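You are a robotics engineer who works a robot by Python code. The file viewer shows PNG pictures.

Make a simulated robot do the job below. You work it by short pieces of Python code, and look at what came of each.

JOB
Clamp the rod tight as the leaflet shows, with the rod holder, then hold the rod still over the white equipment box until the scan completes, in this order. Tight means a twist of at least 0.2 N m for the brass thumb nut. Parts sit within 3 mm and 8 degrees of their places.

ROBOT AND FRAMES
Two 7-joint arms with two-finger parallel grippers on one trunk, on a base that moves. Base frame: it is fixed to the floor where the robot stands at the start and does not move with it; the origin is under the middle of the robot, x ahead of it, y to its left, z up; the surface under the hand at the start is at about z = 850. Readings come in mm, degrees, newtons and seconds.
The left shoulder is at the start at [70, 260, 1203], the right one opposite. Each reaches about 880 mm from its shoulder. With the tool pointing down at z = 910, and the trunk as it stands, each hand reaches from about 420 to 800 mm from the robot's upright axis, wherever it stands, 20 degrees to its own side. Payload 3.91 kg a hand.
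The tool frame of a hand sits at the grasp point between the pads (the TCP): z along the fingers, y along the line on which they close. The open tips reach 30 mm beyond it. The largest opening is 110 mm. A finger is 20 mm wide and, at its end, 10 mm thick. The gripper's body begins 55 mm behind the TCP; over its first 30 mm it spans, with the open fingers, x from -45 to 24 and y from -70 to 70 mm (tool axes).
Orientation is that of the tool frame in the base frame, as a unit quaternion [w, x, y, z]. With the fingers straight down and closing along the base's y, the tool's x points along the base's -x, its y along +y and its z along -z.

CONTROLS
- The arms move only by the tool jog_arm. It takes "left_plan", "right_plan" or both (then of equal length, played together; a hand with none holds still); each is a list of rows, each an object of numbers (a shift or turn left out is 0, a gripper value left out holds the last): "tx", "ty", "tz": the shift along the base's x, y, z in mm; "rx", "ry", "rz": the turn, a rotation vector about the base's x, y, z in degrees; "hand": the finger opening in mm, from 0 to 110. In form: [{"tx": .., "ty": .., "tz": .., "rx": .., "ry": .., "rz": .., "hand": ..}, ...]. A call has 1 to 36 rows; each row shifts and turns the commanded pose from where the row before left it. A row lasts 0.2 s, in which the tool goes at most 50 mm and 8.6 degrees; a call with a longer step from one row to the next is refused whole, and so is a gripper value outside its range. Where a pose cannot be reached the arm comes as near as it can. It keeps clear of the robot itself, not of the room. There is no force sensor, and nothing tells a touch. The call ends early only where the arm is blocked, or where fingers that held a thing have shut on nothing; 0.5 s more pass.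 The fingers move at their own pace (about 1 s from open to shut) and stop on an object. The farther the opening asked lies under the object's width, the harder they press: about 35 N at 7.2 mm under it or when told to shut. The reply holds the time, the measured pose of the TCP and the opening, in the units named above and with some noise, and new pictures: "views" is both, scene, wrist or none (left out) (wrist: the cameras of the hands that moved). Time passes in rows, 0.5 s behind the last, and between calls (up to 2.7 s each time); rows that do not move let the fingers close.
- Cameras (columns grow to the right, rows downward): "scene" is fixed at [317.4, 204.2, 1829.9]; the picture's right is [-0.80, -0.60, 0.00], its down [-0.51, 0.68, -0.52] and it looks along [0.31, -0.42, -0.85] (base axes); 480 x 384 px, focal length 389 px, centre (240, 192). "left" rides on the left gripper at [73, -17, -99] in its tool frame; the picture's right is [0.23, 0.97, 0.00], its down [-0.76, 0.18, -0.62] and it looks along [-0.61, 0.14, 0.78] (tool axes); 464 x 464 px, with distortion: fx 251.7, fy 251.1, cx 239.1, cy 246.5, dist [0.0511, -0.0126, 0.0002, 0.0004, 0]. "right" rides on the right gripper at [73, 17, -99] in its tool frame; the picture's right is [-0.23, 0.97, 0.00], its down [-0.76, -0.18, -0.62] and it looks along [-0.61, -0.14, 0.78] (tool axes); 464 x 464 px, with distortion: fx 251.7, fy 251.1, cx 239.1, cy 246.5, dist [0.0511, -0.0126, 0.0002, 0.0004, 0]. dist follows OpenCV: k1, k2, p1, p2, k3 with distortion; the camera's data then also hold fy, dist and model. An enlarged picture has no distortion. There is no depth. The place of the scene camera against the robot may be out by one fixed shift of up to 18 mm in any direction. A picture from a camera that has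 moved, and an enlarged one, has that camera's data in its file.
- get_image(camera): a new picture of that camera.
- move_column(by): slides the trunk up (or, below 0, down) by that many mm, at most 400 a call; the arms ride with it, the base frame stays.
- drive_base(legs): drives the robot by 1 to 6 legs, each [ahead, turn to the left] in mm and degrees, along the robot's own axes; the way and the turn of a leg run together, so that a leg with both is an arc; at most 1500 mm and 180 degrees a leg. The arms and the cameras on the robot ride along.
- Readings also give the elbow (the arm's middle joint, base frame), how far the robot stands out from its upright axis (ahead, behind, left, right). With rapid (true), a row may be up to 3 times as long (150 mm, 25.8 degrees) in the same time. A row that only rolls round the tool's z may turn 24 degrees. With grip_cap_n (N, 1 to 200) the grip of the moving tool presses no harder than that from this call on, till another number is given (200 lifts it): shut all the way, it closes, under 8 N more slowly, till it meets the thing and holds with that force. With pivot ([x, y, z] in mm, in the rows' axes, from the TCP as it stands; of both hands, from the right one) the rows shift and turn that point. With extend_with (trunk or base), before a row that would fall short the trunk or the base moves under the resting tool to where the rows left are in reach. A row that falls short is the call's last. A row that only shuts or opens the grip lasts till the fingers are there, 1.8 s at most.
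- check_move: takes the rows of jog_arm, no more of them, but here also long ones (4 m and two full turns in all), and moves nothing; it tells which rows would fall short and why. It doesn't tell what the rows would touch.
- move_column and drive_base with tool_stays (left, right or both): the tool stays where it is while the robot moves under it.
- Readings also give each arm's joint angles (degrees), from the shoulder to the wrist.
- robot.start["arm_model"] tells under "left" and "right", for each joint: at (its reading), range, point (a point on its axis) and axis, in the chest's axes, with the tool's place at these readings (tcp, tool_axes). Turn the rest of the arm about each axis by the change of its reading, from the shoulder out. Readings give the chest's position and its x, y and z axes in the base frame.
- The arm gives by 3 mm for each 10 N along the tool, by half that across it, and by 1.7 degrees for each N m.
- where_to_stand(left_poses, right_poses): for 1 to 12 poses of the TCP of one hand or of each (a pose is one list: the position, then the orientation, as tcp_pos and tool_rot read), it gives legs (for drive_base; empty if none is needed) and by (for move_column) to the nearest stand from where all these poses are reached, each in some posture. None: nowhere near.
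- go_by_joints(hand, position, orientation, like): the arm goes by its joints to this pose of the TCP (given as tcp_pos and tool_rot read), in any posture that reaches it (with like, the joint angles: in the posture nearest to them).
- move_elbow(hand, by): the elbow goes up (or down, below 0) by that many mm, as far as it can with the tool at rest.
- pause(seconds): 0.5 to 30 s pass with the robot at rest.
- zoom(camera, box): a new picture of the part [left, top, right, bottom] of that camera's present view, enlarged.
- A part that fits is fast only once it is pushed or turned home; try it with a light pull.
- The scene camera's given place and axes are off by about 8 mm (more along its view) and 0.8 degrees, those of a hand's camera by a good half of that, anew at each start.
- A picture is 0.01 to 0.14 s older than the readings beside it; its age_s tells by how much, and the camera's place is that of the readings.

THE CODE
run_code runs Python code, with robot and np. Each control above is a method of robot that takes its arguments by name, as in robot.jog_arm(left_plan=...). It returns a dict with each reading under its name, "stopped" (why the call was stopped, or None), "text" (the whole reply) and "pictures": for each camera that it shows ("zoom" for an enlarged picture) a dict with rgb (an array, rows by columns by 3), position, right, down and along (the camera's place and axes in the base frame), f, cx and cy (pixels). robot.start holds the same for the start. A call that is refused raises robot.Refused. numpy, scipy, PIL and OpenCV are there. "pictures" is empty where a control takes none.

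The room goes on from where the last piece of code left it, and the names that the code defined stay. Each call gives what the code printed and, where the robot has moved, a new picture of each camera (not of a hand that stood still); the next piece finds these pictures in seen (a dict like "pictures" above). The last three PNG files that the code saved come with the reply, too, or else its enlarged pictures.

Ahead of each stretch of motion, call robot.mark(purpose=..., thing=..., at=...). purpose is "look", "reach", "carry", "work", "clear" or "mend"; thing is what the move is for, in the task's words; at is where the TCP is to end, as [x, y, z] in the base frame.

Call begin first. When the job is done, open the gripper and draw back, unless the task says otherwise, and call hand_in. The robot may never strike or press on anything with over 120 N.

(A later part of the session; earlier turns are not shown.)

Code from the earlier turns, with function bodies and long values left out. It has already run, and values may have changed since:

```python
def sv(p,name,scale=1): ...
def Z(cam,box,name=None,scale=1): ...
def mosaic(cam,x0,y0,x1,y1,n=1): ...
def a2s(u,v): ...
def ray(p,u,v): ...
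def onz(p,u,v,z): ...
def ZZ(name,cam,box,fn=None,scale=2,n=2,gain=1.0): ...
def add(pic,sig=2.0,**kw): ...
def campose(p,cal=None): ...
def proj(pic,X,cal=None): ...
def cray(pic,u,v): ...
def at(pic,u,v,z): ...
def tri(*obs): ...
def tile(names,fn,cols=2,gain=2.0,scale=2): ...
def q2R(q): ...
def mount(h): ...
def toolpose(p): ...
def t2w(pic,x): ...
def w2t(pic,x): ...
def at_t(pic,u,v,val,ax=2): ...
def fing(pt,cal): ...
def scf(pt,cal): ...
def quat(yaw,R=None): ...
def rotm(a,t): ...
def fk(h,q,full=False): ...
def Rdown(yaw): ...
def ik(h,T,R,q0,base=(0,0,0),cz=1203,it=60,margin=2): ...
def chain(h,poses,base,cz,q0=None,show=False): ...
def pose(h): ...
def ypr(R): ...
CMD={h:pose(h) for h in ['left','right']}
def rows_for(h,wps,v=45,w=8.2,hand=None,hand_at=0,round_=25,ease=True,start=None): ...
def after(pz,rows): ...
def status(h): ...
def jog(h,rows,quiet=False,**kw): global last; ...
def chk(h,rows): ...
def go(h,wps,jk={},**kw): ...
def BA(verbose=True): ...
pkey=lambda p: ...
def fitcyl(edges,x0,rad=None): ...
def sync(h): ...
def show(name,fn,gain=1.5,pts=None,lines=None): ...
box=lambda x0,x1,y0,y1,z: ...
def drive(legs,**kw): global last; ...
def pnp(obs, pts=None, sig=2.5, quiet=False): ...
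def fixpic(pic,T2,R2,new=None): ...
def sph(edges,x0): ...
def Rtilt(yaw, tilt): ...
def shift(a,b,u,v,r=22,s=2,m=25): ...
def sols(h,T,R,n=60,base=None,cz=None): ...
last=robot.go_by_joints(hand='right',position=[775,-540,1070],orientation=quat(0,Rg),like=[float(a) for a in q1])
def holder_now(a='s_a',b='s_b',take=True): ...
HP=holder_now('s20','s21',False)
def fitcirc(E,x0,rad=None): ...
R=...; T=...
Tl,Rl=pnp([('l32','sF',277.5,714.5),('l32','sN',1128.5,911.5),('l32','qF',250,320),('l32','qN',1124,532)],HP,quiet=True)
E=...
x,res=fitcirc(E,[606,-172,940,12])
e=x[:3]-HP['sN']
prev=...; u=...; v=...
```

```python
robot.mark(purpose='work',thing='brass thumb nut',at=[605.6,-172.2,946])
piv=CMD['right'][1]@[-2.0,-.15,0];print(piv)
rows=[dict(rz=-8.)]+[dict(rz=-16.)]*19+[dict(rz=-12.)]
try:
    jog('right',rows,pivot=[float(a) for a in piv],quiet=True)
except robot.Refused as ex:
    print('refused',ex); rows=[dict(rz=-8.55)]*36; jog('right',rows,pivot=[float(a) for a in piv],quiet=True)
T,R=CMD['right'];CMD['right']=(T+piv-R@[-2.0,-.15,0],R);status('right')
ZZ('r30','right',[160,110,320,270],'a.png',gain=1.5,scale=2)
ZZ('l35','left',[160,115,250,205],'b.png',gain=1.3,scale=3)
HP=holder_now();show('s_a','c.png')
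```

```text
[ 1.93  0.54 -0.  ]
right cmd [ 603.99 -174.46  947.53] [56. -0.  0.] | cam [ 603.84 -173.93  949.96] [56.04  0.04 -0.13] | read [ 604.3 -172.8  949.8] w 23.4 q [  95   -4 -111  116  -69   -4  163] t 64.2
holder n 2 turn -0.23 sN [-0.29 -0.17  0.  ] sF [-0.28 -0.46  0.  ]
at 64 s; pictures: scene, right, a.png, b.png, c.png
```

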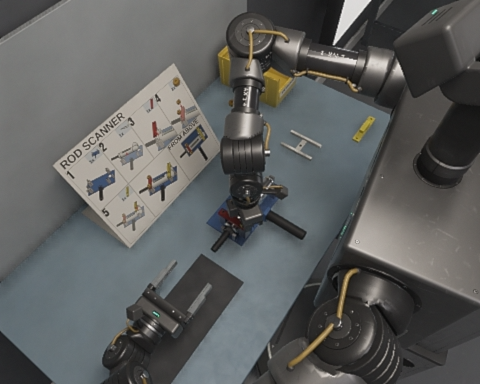

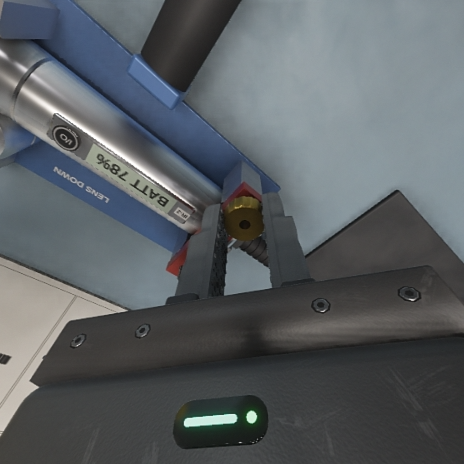

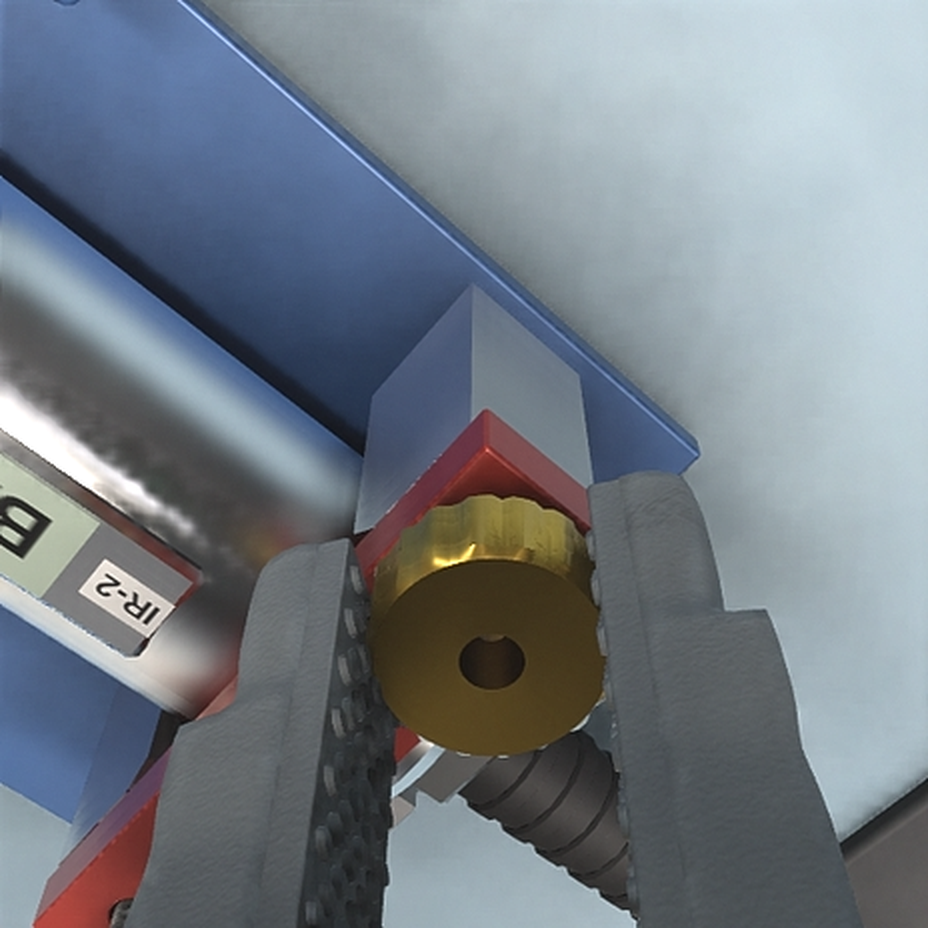

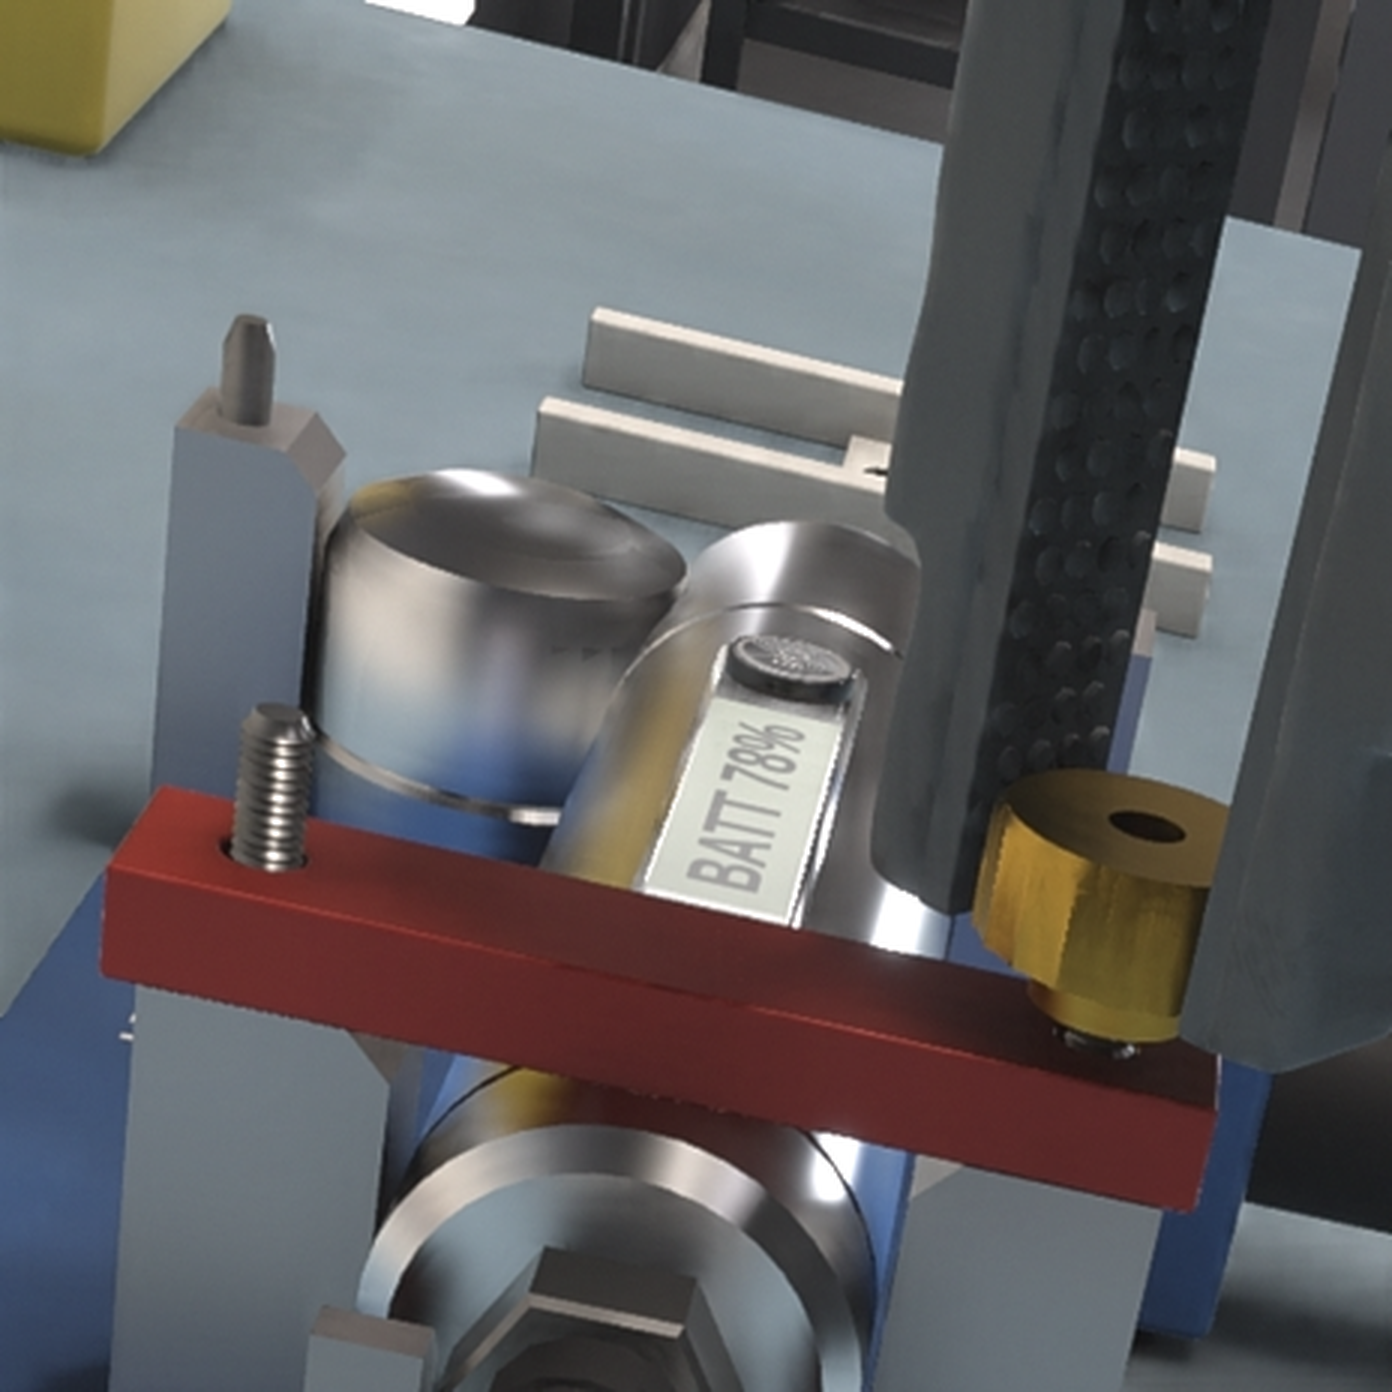

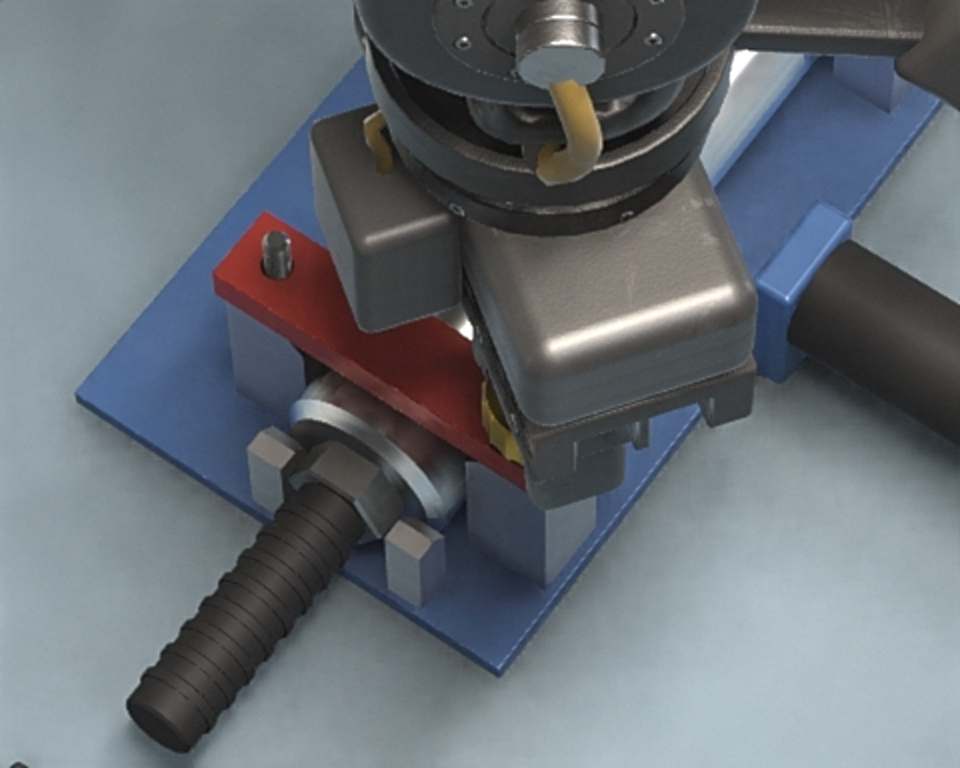

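```python
def roll(total,step=24):
    n=int(np.ceil(abs(total)/step));return [dict(rz=float(total/n)) for i in range(n)]
def LZ(n,fn=None): ZZ(n,'left',[160,115,250,205],fn,gain=1.3,scale=3)
d=np.array([605.23,-172.88,947.8])-CMD['right'][0]
jog('right',[dict(hand=34),dict(tx=float(d[0]),ty=float(d[1]),tz=float(d[2]),rz=8)]+roll(316),grip_cap_n=10)
ZZ('r31','right',[160,110,320,270],'a.png',gain=1.5,scale=2);LZ('l36','b.png')
```

```text
right cmd [ 605.23 -172.88  947.8 ] [20. -0.  0.] | cam [ 604.72 -171.78  946.63] [20.46  0.02 -0.09] | read [ 604.4 -172.9  947.4] w 33.4 q [ 106  -10 -123  116  -51   -1 -159] t 68.1
at 68 s; pictures: scene, right, a.png, b.png
```

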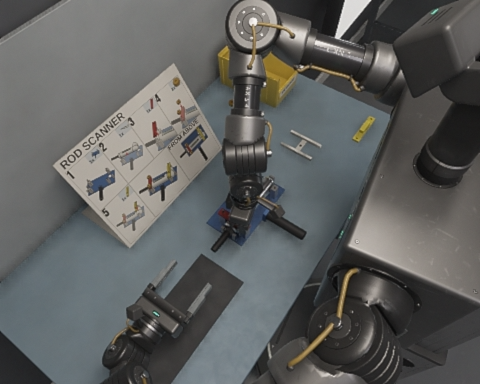

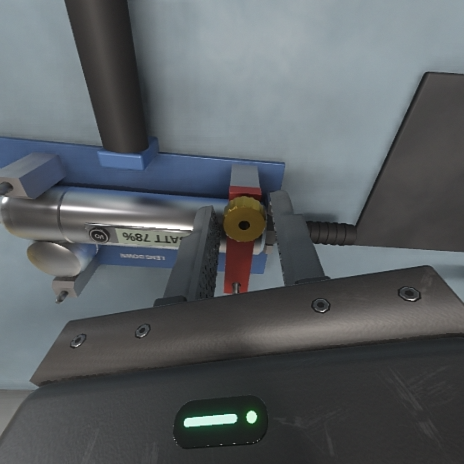

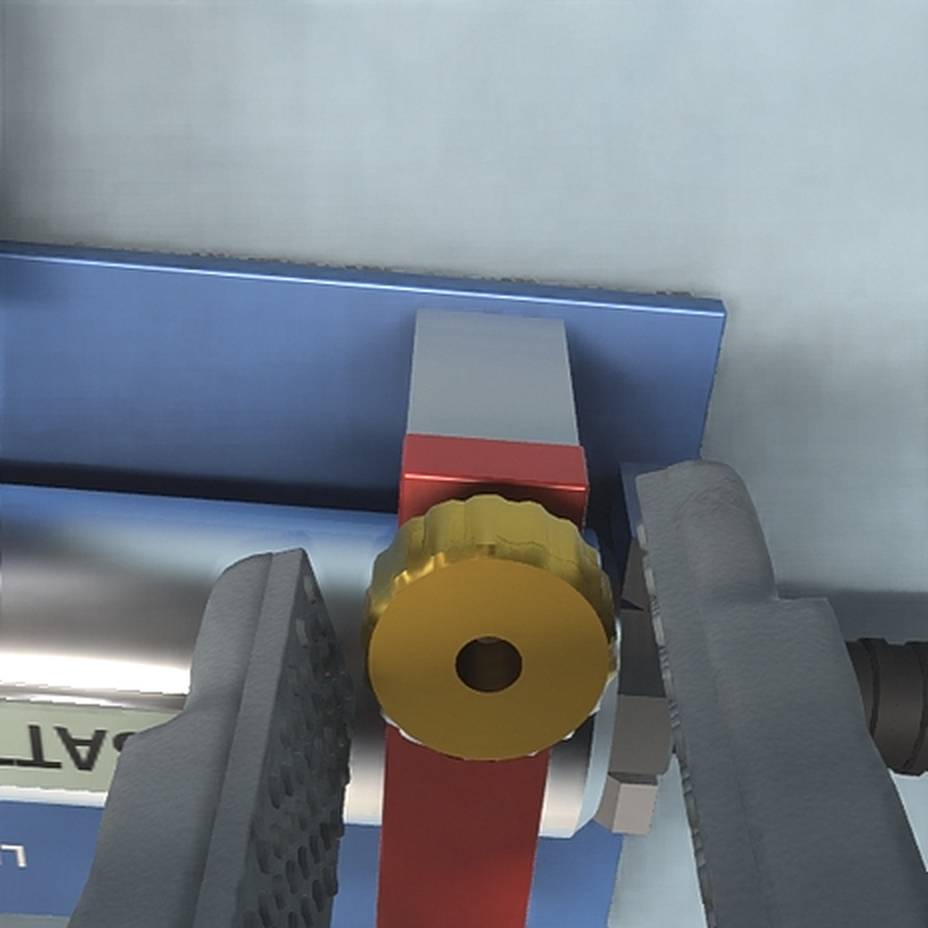

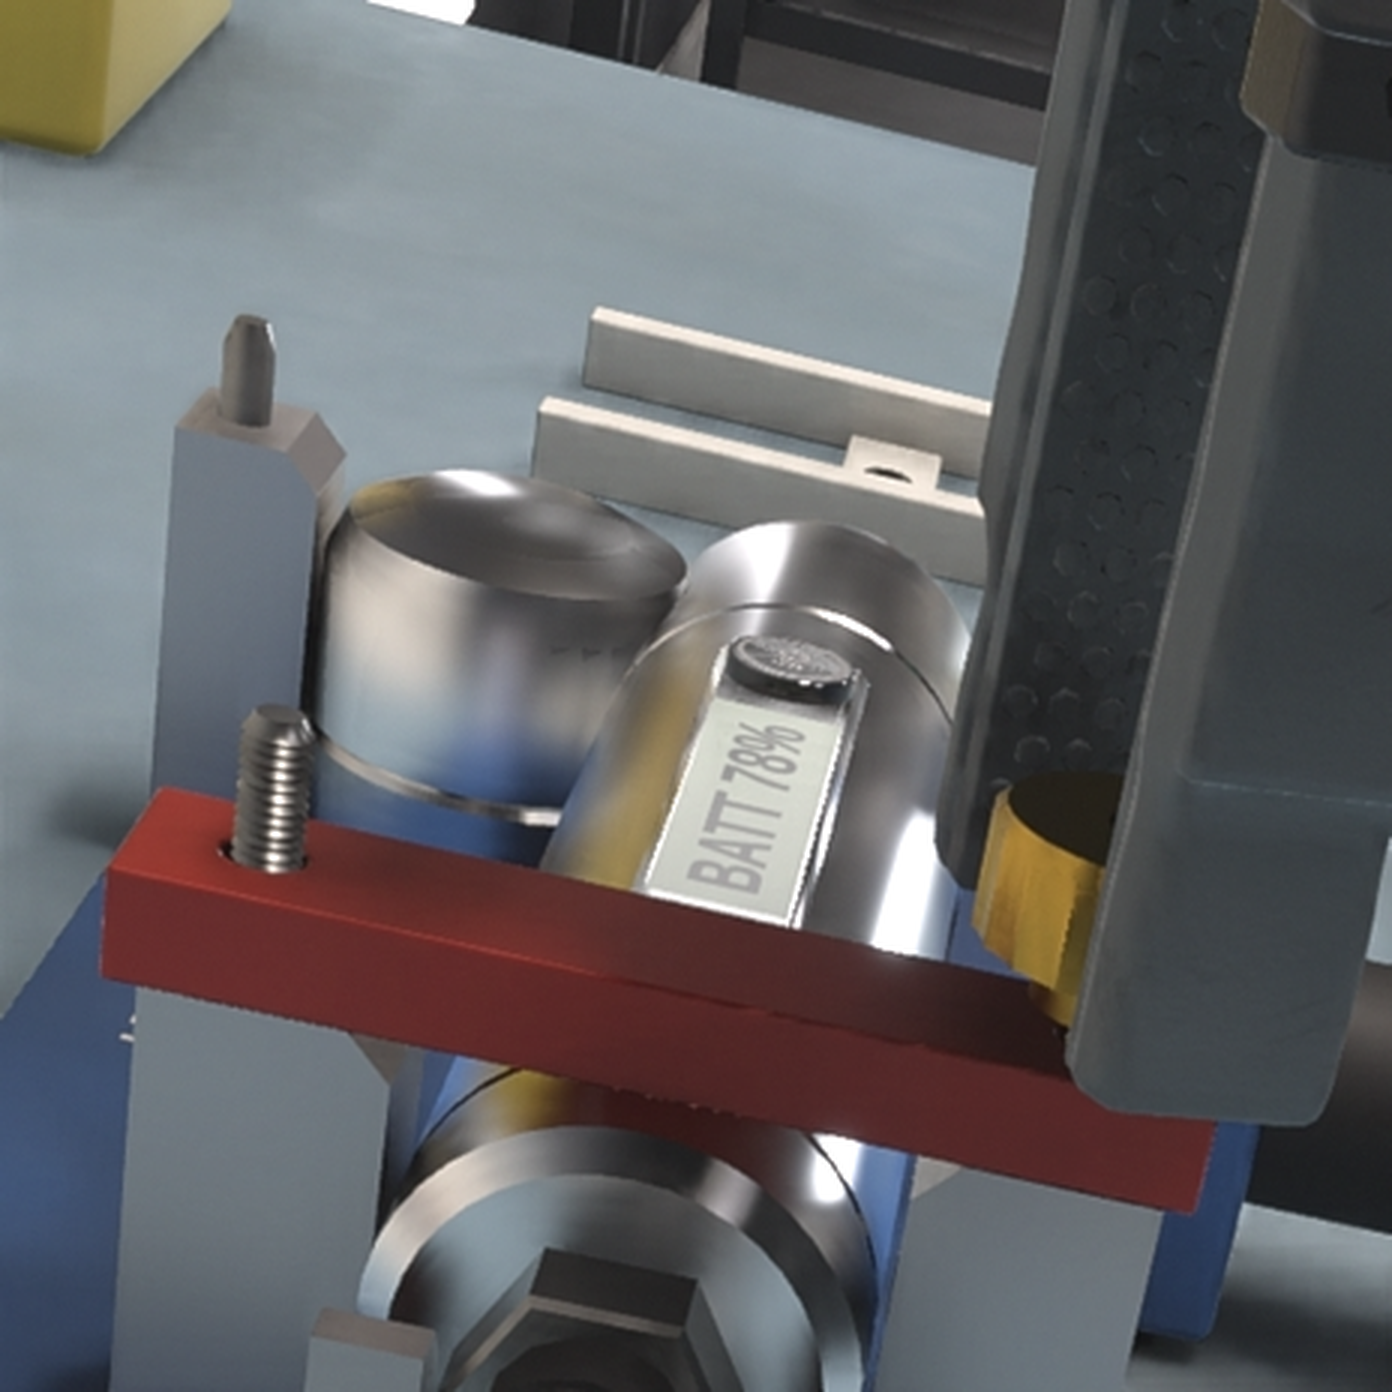

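```python
T,R=pnp([('r31','plNT',725,316),('r31','pN_bNH',417,309),('r31','pN_bNT',564,320),('r31','Lc',22,846)],HP);print((HP['sN']-T)@R,at_t('r31',489,664,17.5))
jog('right',[dict(hand=0)]+roll(-324,21))
ZZ('r32','right',[160,110,320,270],'a.png',gain=1.5,scale=2);LZ('l37','b.png')
print(shift('l35','l37',1147,827,r=14,s=3),shift('l35','l37',275,780,s=3));HP=holder_now()
```

```text
pnp d [ 0.02 -0.66  0.37  0.01  0.02 -0.51] -> [ 604.74 -172.44  946.99] [19.95  0.03 -0.07] res [ 1.39 -0.95  0.16  0.39 -1.02  1.48 -0.78 -1.17]
[-0.71 -0.21 24.42] [-0.79 -0.23 17.5 ]
right cmd [ 605.23 -172.88  947.8 ] [56. -0.  0.] | cam [ 604.23 -172.92  947.14] [56.24 -0.06  0.  ] | read [ 604.7 -172.2  946.3] w 23.8 q [  94   -4 -109  115  -71   -4  162] t 73.3
(array([ 2.25, 11.25]), 0.99) (array([3.75, 1.5 ]), 0.97)
holder n 2 turn -0.18 sN [-0.53 -0.29  0.  ] sF [-0.53 -0.52  0.  ]
at 73 s; pictures: scene, right, a.png, b.png
```

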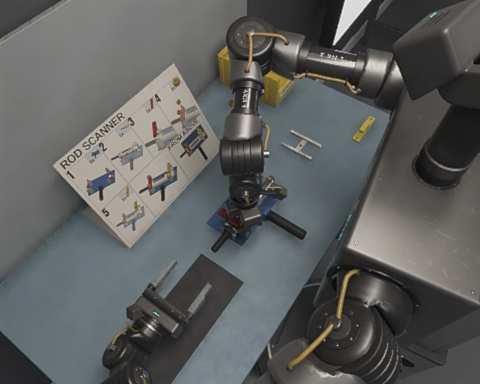

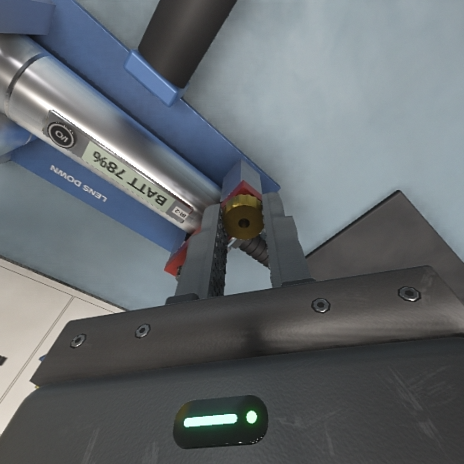

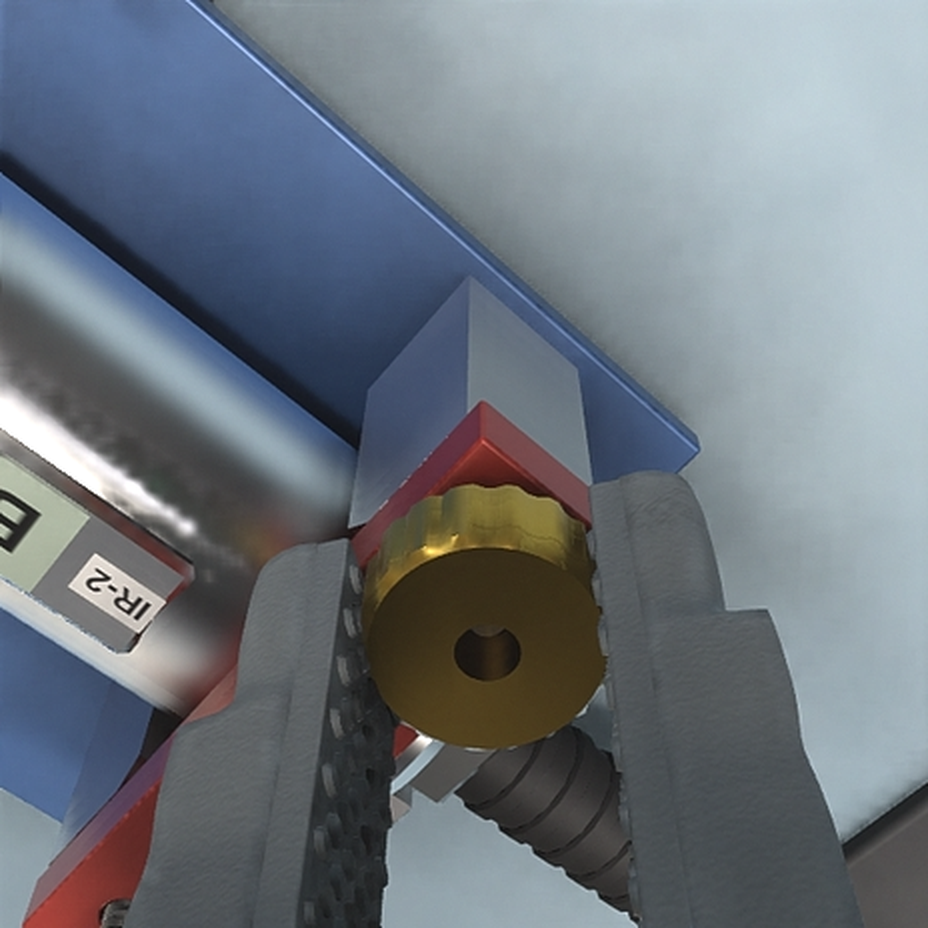

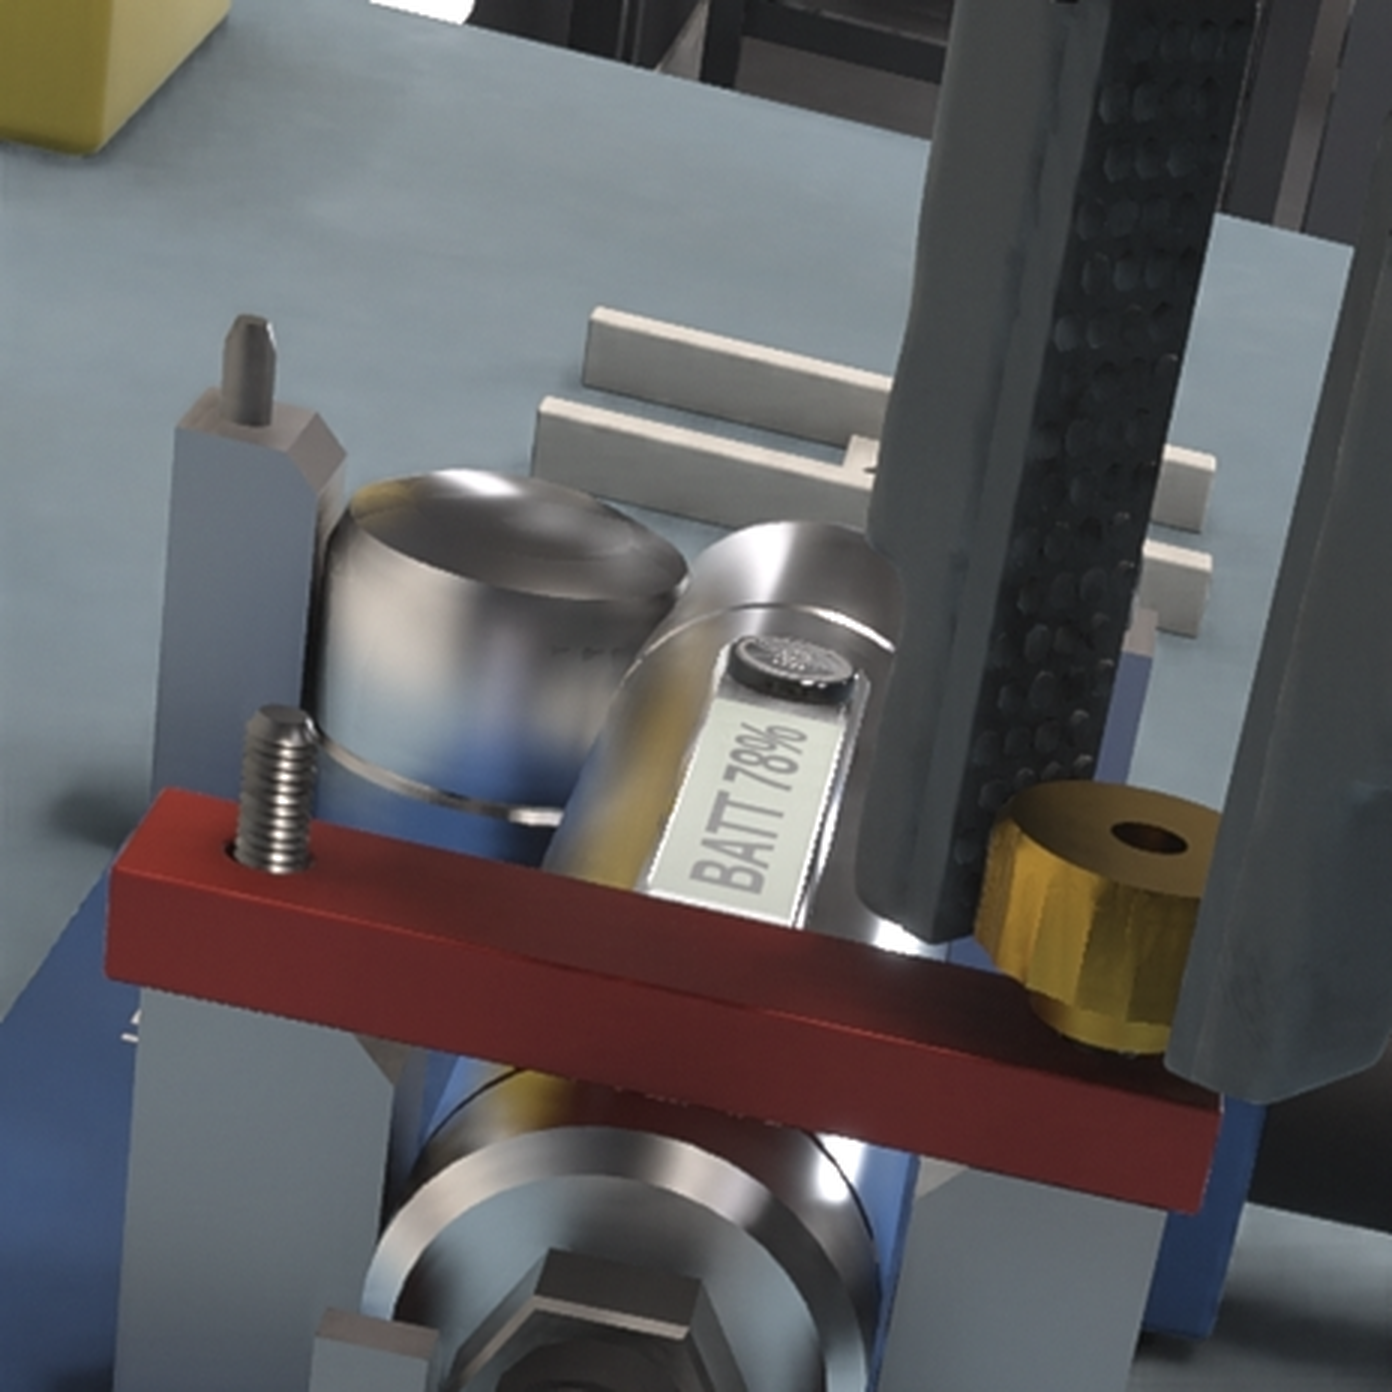

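```python
Tl,Rl=pnp([('l37','sF',281,715),('l37','qF',251,319)],HP,quiet=True);fixpic('l37',Tl,Rl)
Tl,Rl=pnp([('l33','sF',279,713),('l33','qF',251,319)],HP,quiet=True);fixpic('l33',Tl,Rl)
def aty(pic,u,v,y): o,d=cray(pic,u,v);return o+d*(y-o[1])/d[1]
yN=HP['sN'][1]
zb=aty('l33f',1100,1043,yN)[2];zc=aty('l37f',1122,1054,yN+6.5)[2];zc2=aty('l37f',1029,1012,yN)[2];print(zb,zc,zc2,aty('l37f',1149,838,yN),aty('l37f',1220,1109,yN+9.6))
if zc-zb>1.15:
    jog('right',[dict(hand=34),dict(tz=-.9,rz=8)]+roll(316),quiet=True)
    jog('right',[dict(hand=0)]+roll(-324,21))
    ZZ('r33','right',[160,110,320,270],'a.png',gain=1.5,scale=2);LZ('l38','b.png')
    print(shift('l37','l38',1149,838,r=14,s=3),shift('l37','l38',275,780,s=3));HP=holder_now()
```

```text
910.36792121348 912.7863208541745 911.9161707558637 [ 605.3  -172.5   929.18] [ 594.71 -162.9   911.27]
right cmd [ 605.23 -172.88  946.9 ] [56. -0.  0.] | cam [ 604.39 -172.86  946.96] [56.13  0.03 -0.03] | read [ 605.2 -172.   946.8] w 23.9 q [  94   -4 -110  115  -70   -5  162] t 82.9
(array([-0.75,  7.5 ]), 0.99) (array([ 1.5, -3. ]), 0.98)
holder n 2 turn -0.32 sN [-0.16 -0.03  0.  ] sF [-0.15 -0.43  0.  ]
at 83 s; pictures: scene, a.png, b.png
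```

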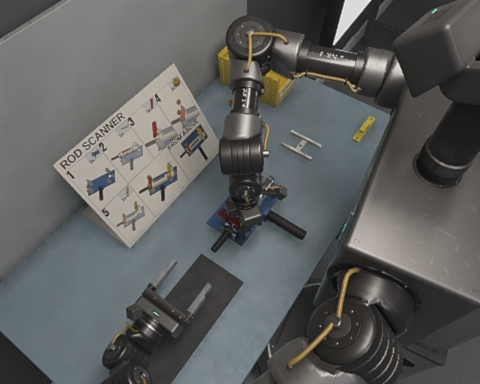

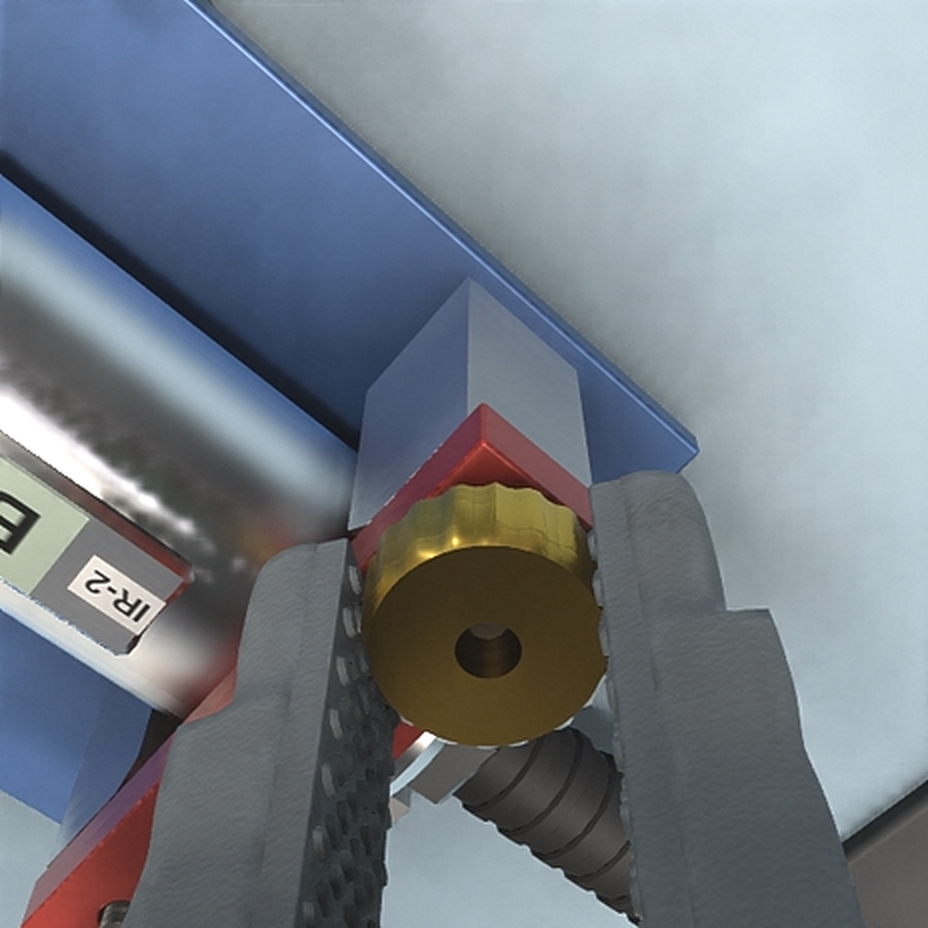

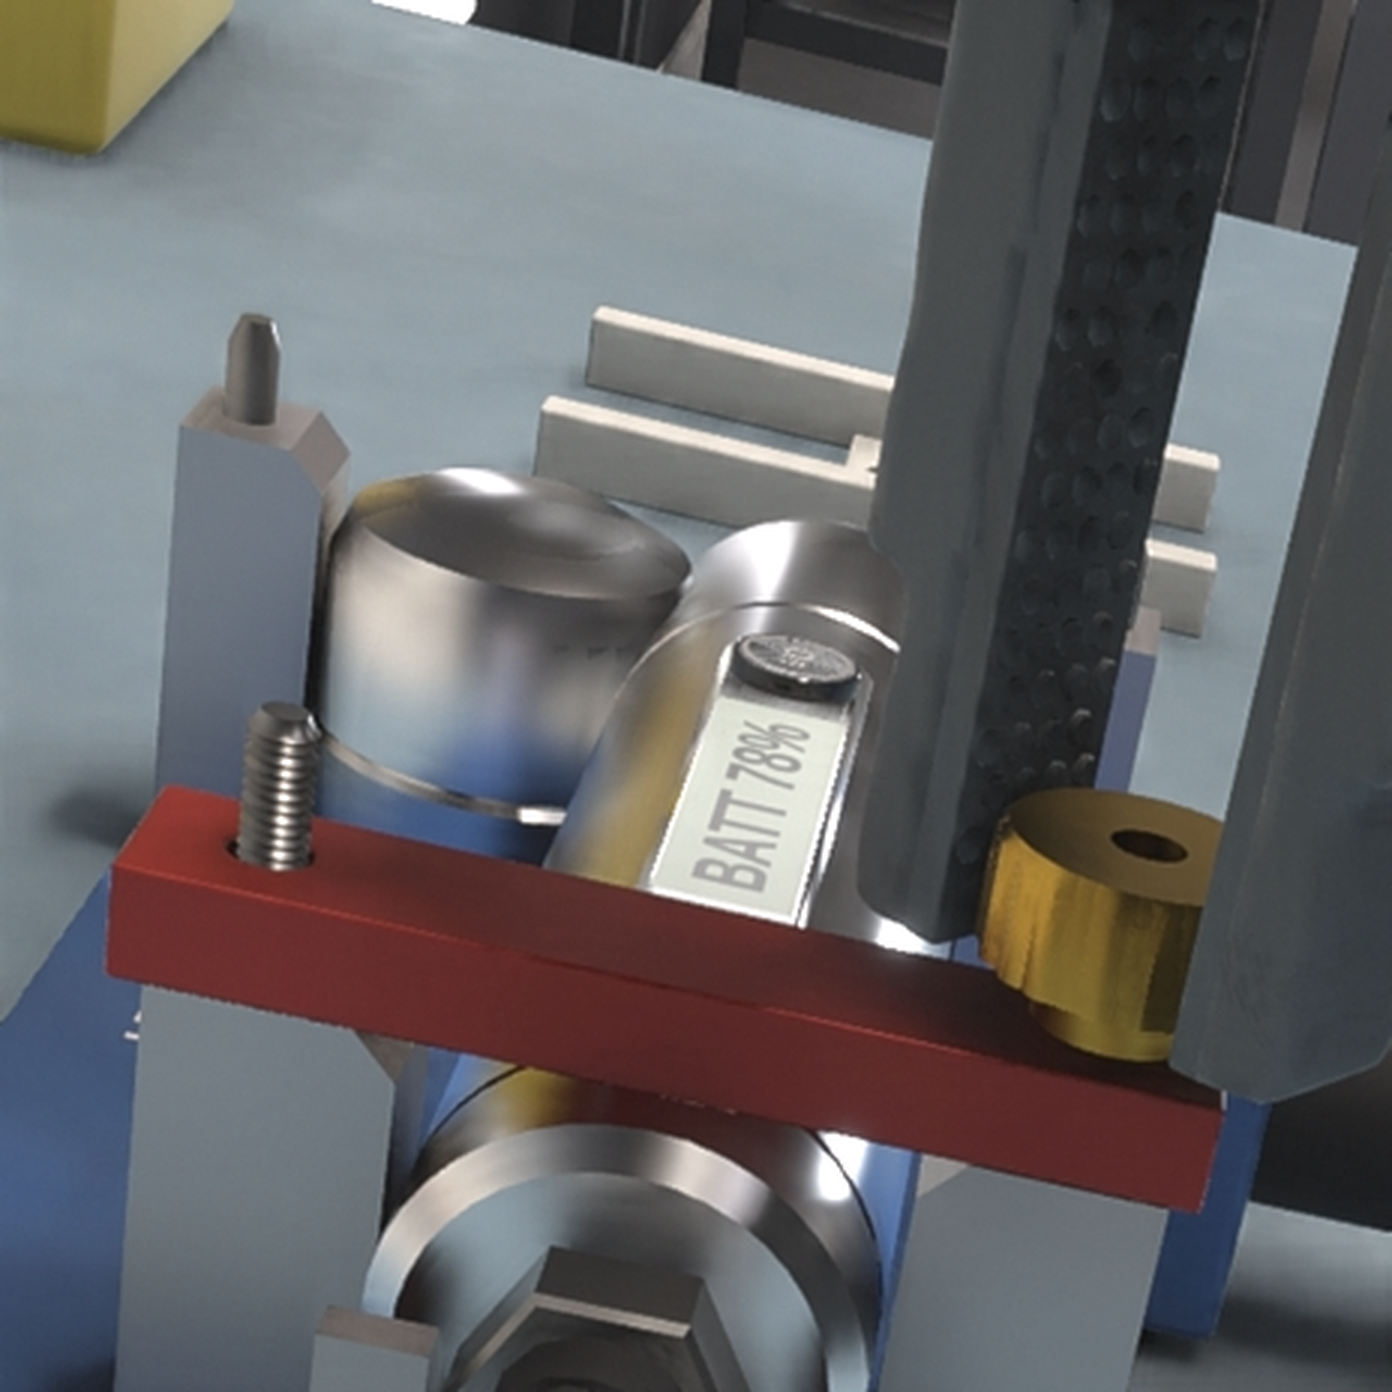

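```python
def holder_yaw():
    ZZ('s_a','scene',[200,190,280,254],n=1)
    A=[];B=[]
    for u,v in [(75,397),(498,670)]:
        s,c=shift('s1','s_a',u,v,r=16,m=40);A.append(at('s1',u,v,857));B.append(at('s1',u+s[0],v+s[1],857))
    a=A[0]-A[1];b=B[0]-B[1]
    return round(np.degrees(np.arctan2(b[1],b[0])-np.arctan2(a[1],a[0])),2),(B[1]-A[1])[:2]
def NZ(n): ZZ(n,'right',[205,178,285,258],n=1)
jog('right',[dict(hand=32),dict(tz=-.9,rz=8)]+roll(316),quiet=True)
jog('right',[dict(hand=0)],grip_cap_n=5)
names=['n0'];NZ('n0')
for i in range(5):
    jog('right',roll(-54,18));n='n%d'%(i+1);NZ(n);names.append(n)
    y=holder_yaw();print(y)
    if abs(y[0])>1.5: break
    if i==0: w0=last['right_gripper_width']
    if abs(last['right_gripper_width']-w0)>.35: break
while len(names)%3: names.append(names[-1])
tile(names,'a.png',cols=3,gain=1.6,scale=1);LZ('l39','b.png')
```

```text
right cmd [ 605.23 -172.88  946.  ] [20. -0.  0.] | cam [ 604.31 -172.87  947.07] [20.17  0.12  0.11] | read [ 604.8 -172.2  947.9] w 24.9 q [ 106  -10 -124  116  -50   -1 -159] t 88.2
right cmd [ 605.23 -172.88  946.  ] [-34.   0.   0.] | cam [ 603.24 -171.3   946.61] [-33.71  -0.07   0.06] | read [ 604.8 -172.4  947.5] w 23.8 q [ 103   -8 -121  116  -55   -1 -106] t 89.5
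(np.float64(-0.29), array([0., 0.]))
right cmd [ 605.23 -172.88  946.  ] [-88.   0.   0.] | cam [ 605.51 -171.98  946.57] [-88.01  -0.08  -0.1 ] | read [ 604.6 -172.5  947.6] w 23.8 q [ 100   -7 -117  116  -61   -2  -53] t 90.6
(np.float64(-0.29), array([0., 0.]))
right cmd [ 605.23 -172.88  946.  ] [-142.    0.   -0.] | cam [ 604.95 -172.12  947.14] [-141.98   -0.08   -0.34] | read [ 604.4 -172.2  947.7] w 23.8 q [  98   -6 -114  116  -65   -4    1] t 91.5
(np.float64(-0.29), array([0., 0.]))
right cmd [ 605.23 -172.88  946.  ] [164.   0.  -0.] | cam [ 604.29 -171.02  946.42] [164.22  -0.21   0.04] | read [ 604.4 -172.1  947.7] w 23.8 q [  95   -5 -110  115  -69   -4   54] t 92.5
(np.float64(-0.29), array([0., 0.]))
right cmd [ 605.23 -172.88  946.  ] [110.  -0.  -0.] | cam [ 605.5  -172.4   945.71] [110.04  -0.01   0.15] | read [ 604.6 -172.9  946. ] w 23.8 q [  95   -4 -110  115  -70   -4  108] t 93.6
(np.float64(-0.29), array([0., 0.]))
at 94 s; pictures: scene, right, a.png, b.png
```

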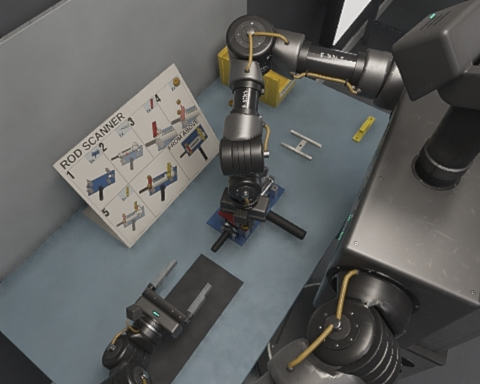

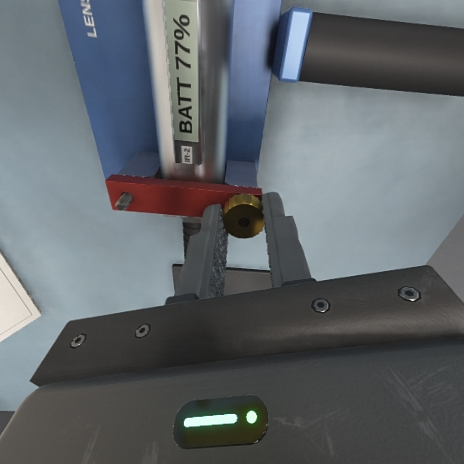

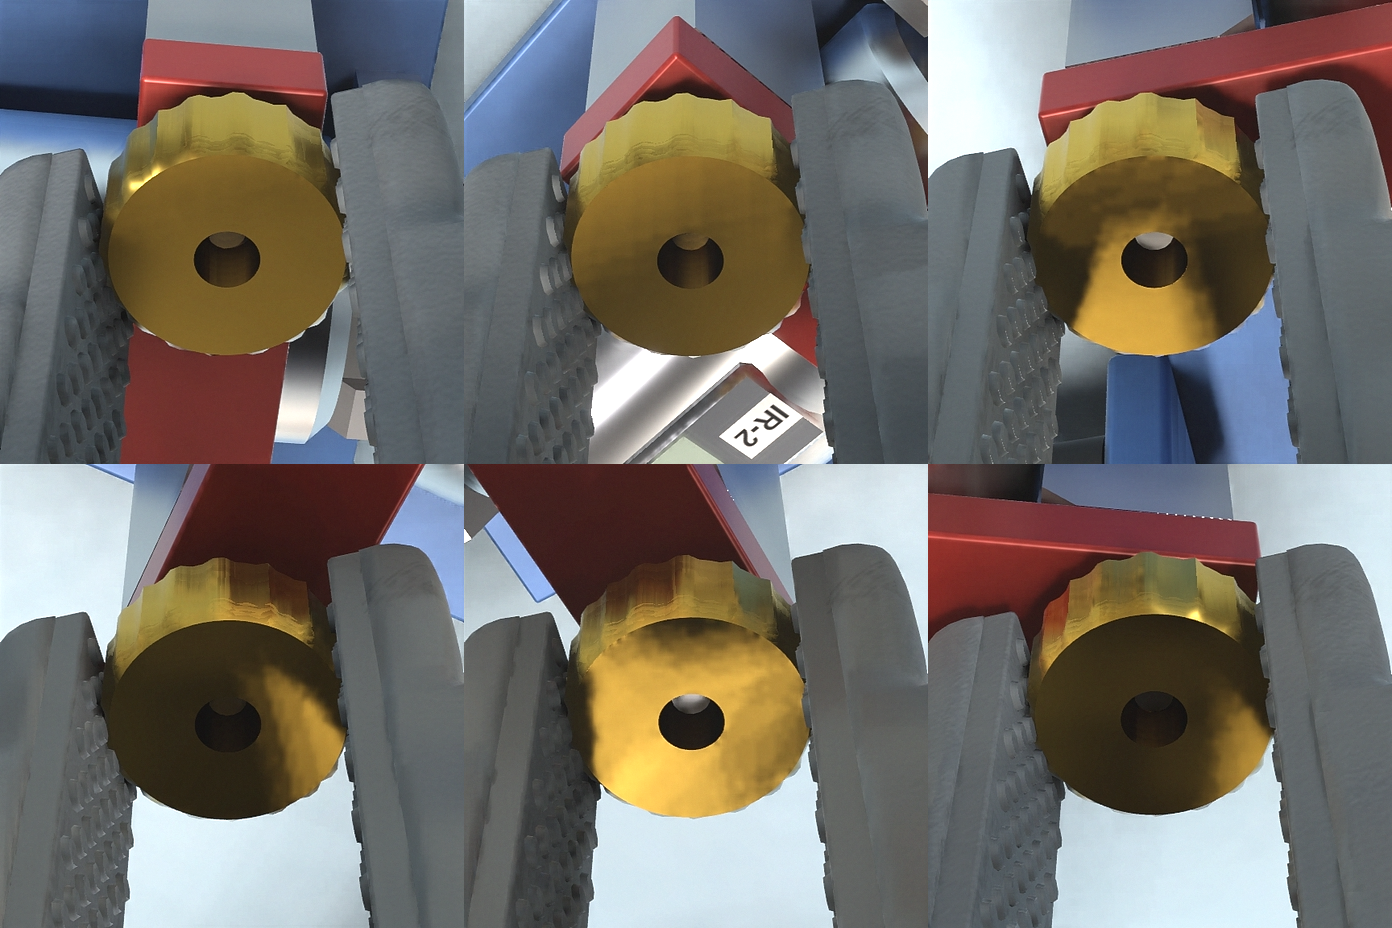

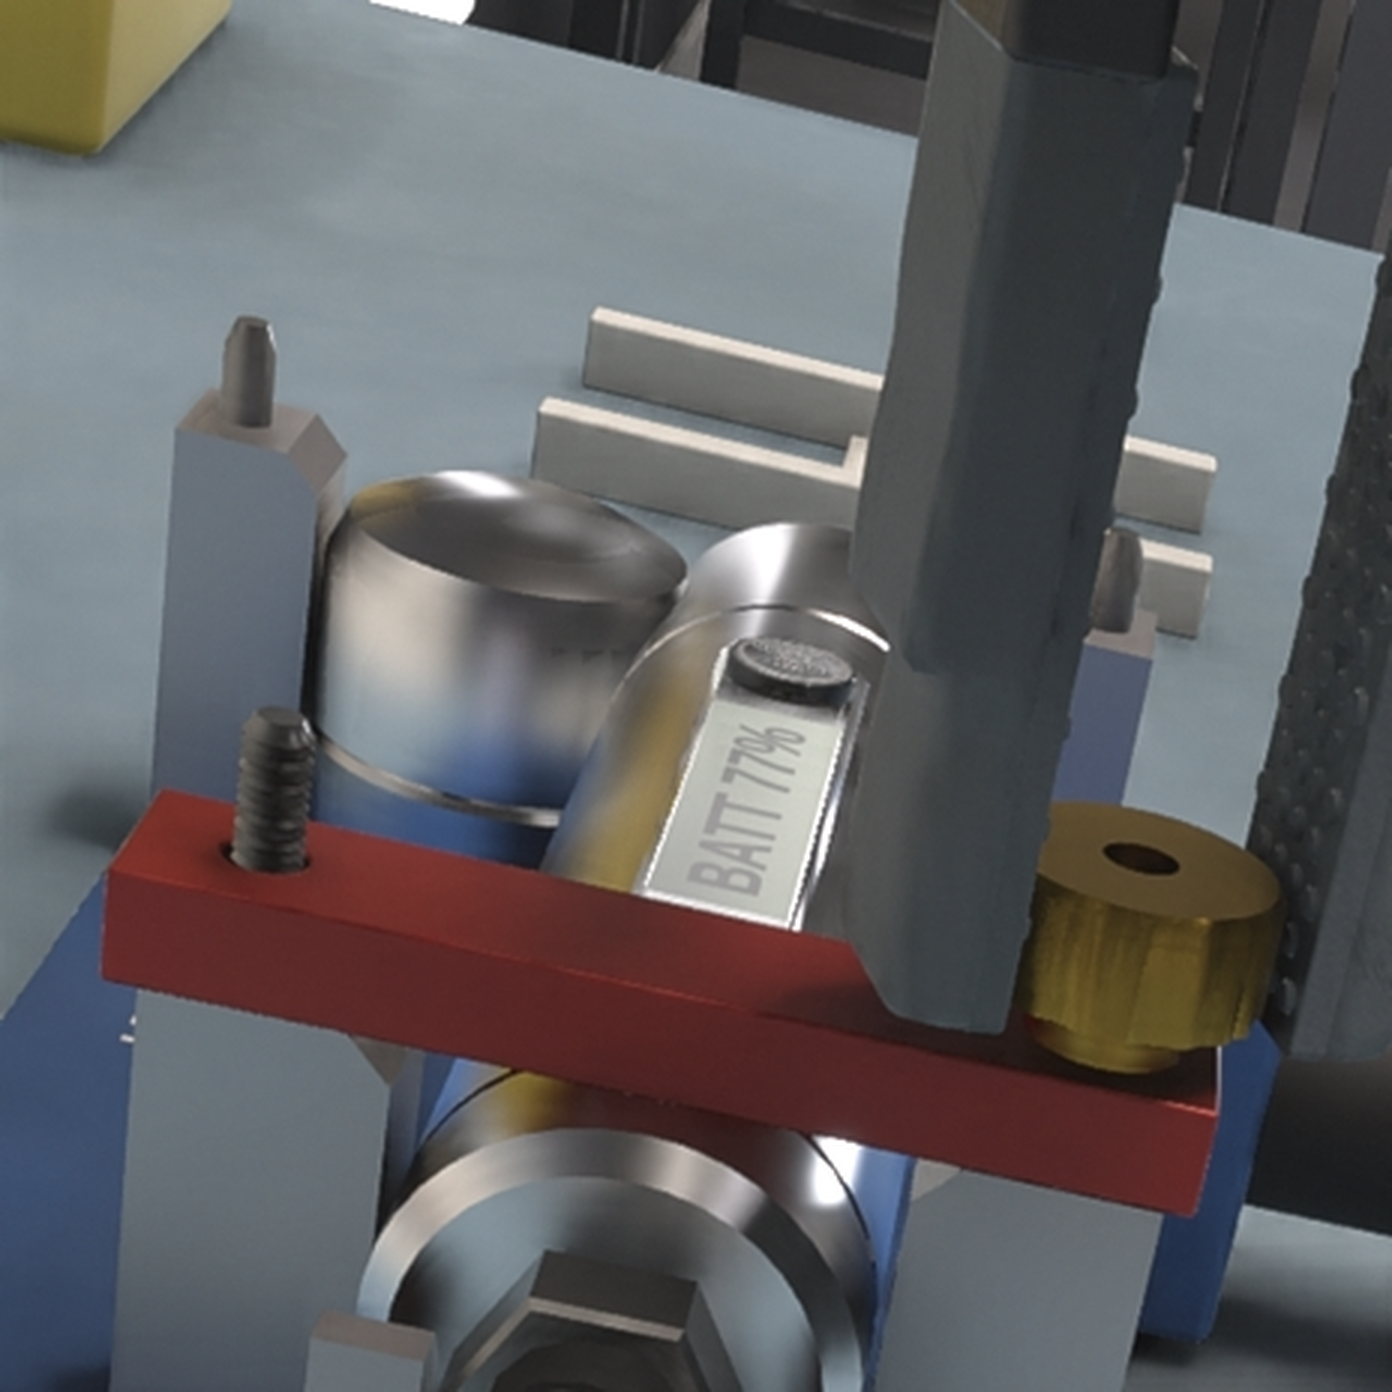

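```python
def parts(k,step=54,w0=None):
    names=[];done=False
    for i in range(k):
        jog('right',roll(-step,18));n='n%d'%(i+1);NZ(n);names.append(n)
        y=holder_yaw();print(y)
        if w0 is None: w0=last['right_gripper_width']
        if abs(y[0]-Y0)>.6 or abs(last['right_gripper_width']-w0)>.25 or last['right_gripper_width']>24.15: done=True;break
    while len(names)%3: names.append(names[-1])
    tile(names,'a.png',cols=3,gain=1.6,scale=1)
    return done
Y0=-.29
if not parts(1,w0=23.8):
    tile(['n1'],'c.png',cols=1,gain=1.6,scale=1)
    jog('right',[dict(hand=32),dict(tz=-.7,rz=8)]+roll(316),quiet=True)
    jog('right',[dict(hand=0)])
    print(parts(4))
LZ('l40','b.png')
```

```text
right cmd [ 605.23 -172.88  946.  ] [56. -0.  0.] | cam [ 603.65 -172.76  945.58] [56.38 -0.05 -0.02] | read [ 605.9 -172.   946.4] w 23.8 q [  95   -4 -110  116  -70   -4  162] t 94.6
(np.float64(-0.29), array([0., 0.]))
right cmd [ 605.23 -172.88  945.3 ] [20. -0.  0.] | cam [ 604.21 -172.59  944.4 ] [20.2   0.09 -0.06] | read [ 605.2 -172.   946.6] w 24.9 q [ 107  -10 -124  117  -50   -1 -158] t 100.5
right cmd [ 605.23 -172.88  945.3 ] [-34.   0.   0.] | cam [ 603.51 -171.1   946.06] [-33.78  -0.2   -0.08] | read [ 605.1 -171.4  945.9] w 24.1 q [ 104   -8 -120  116  -55   -1 -106] t 101.8
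(np.float64(-0.26), array([-0.09, -0.07]))
right cmd [ 605.23 -172.88  945.3 ] [-88.   0.   0.] | cam [ 604.46 -171.68  946.25] [-87.86  -0.11   0.04] | read [ 605.2 -172.2  945.8] w 23.9 q [ 101   -7 -118  116  -59   -2  -52] t 103.0
(np.float64(-0.29), array([0., 0.]))
right cmd [ 605.23 -172.88  945.3 ] [-142.    0.   -0.] | cam [ 605.69 -171.77  945.43] [-141.84   -0.18    0.02] | read [ 605.6 -172.3  945.5] w 24.2 q [  99   -6 -114  116  -64   -2    1] t 104.1
(np.float64(-0.29), array([0., 0.]))
True
at 104 s; pictures: scene, right, c.png, a.png, b.png
```

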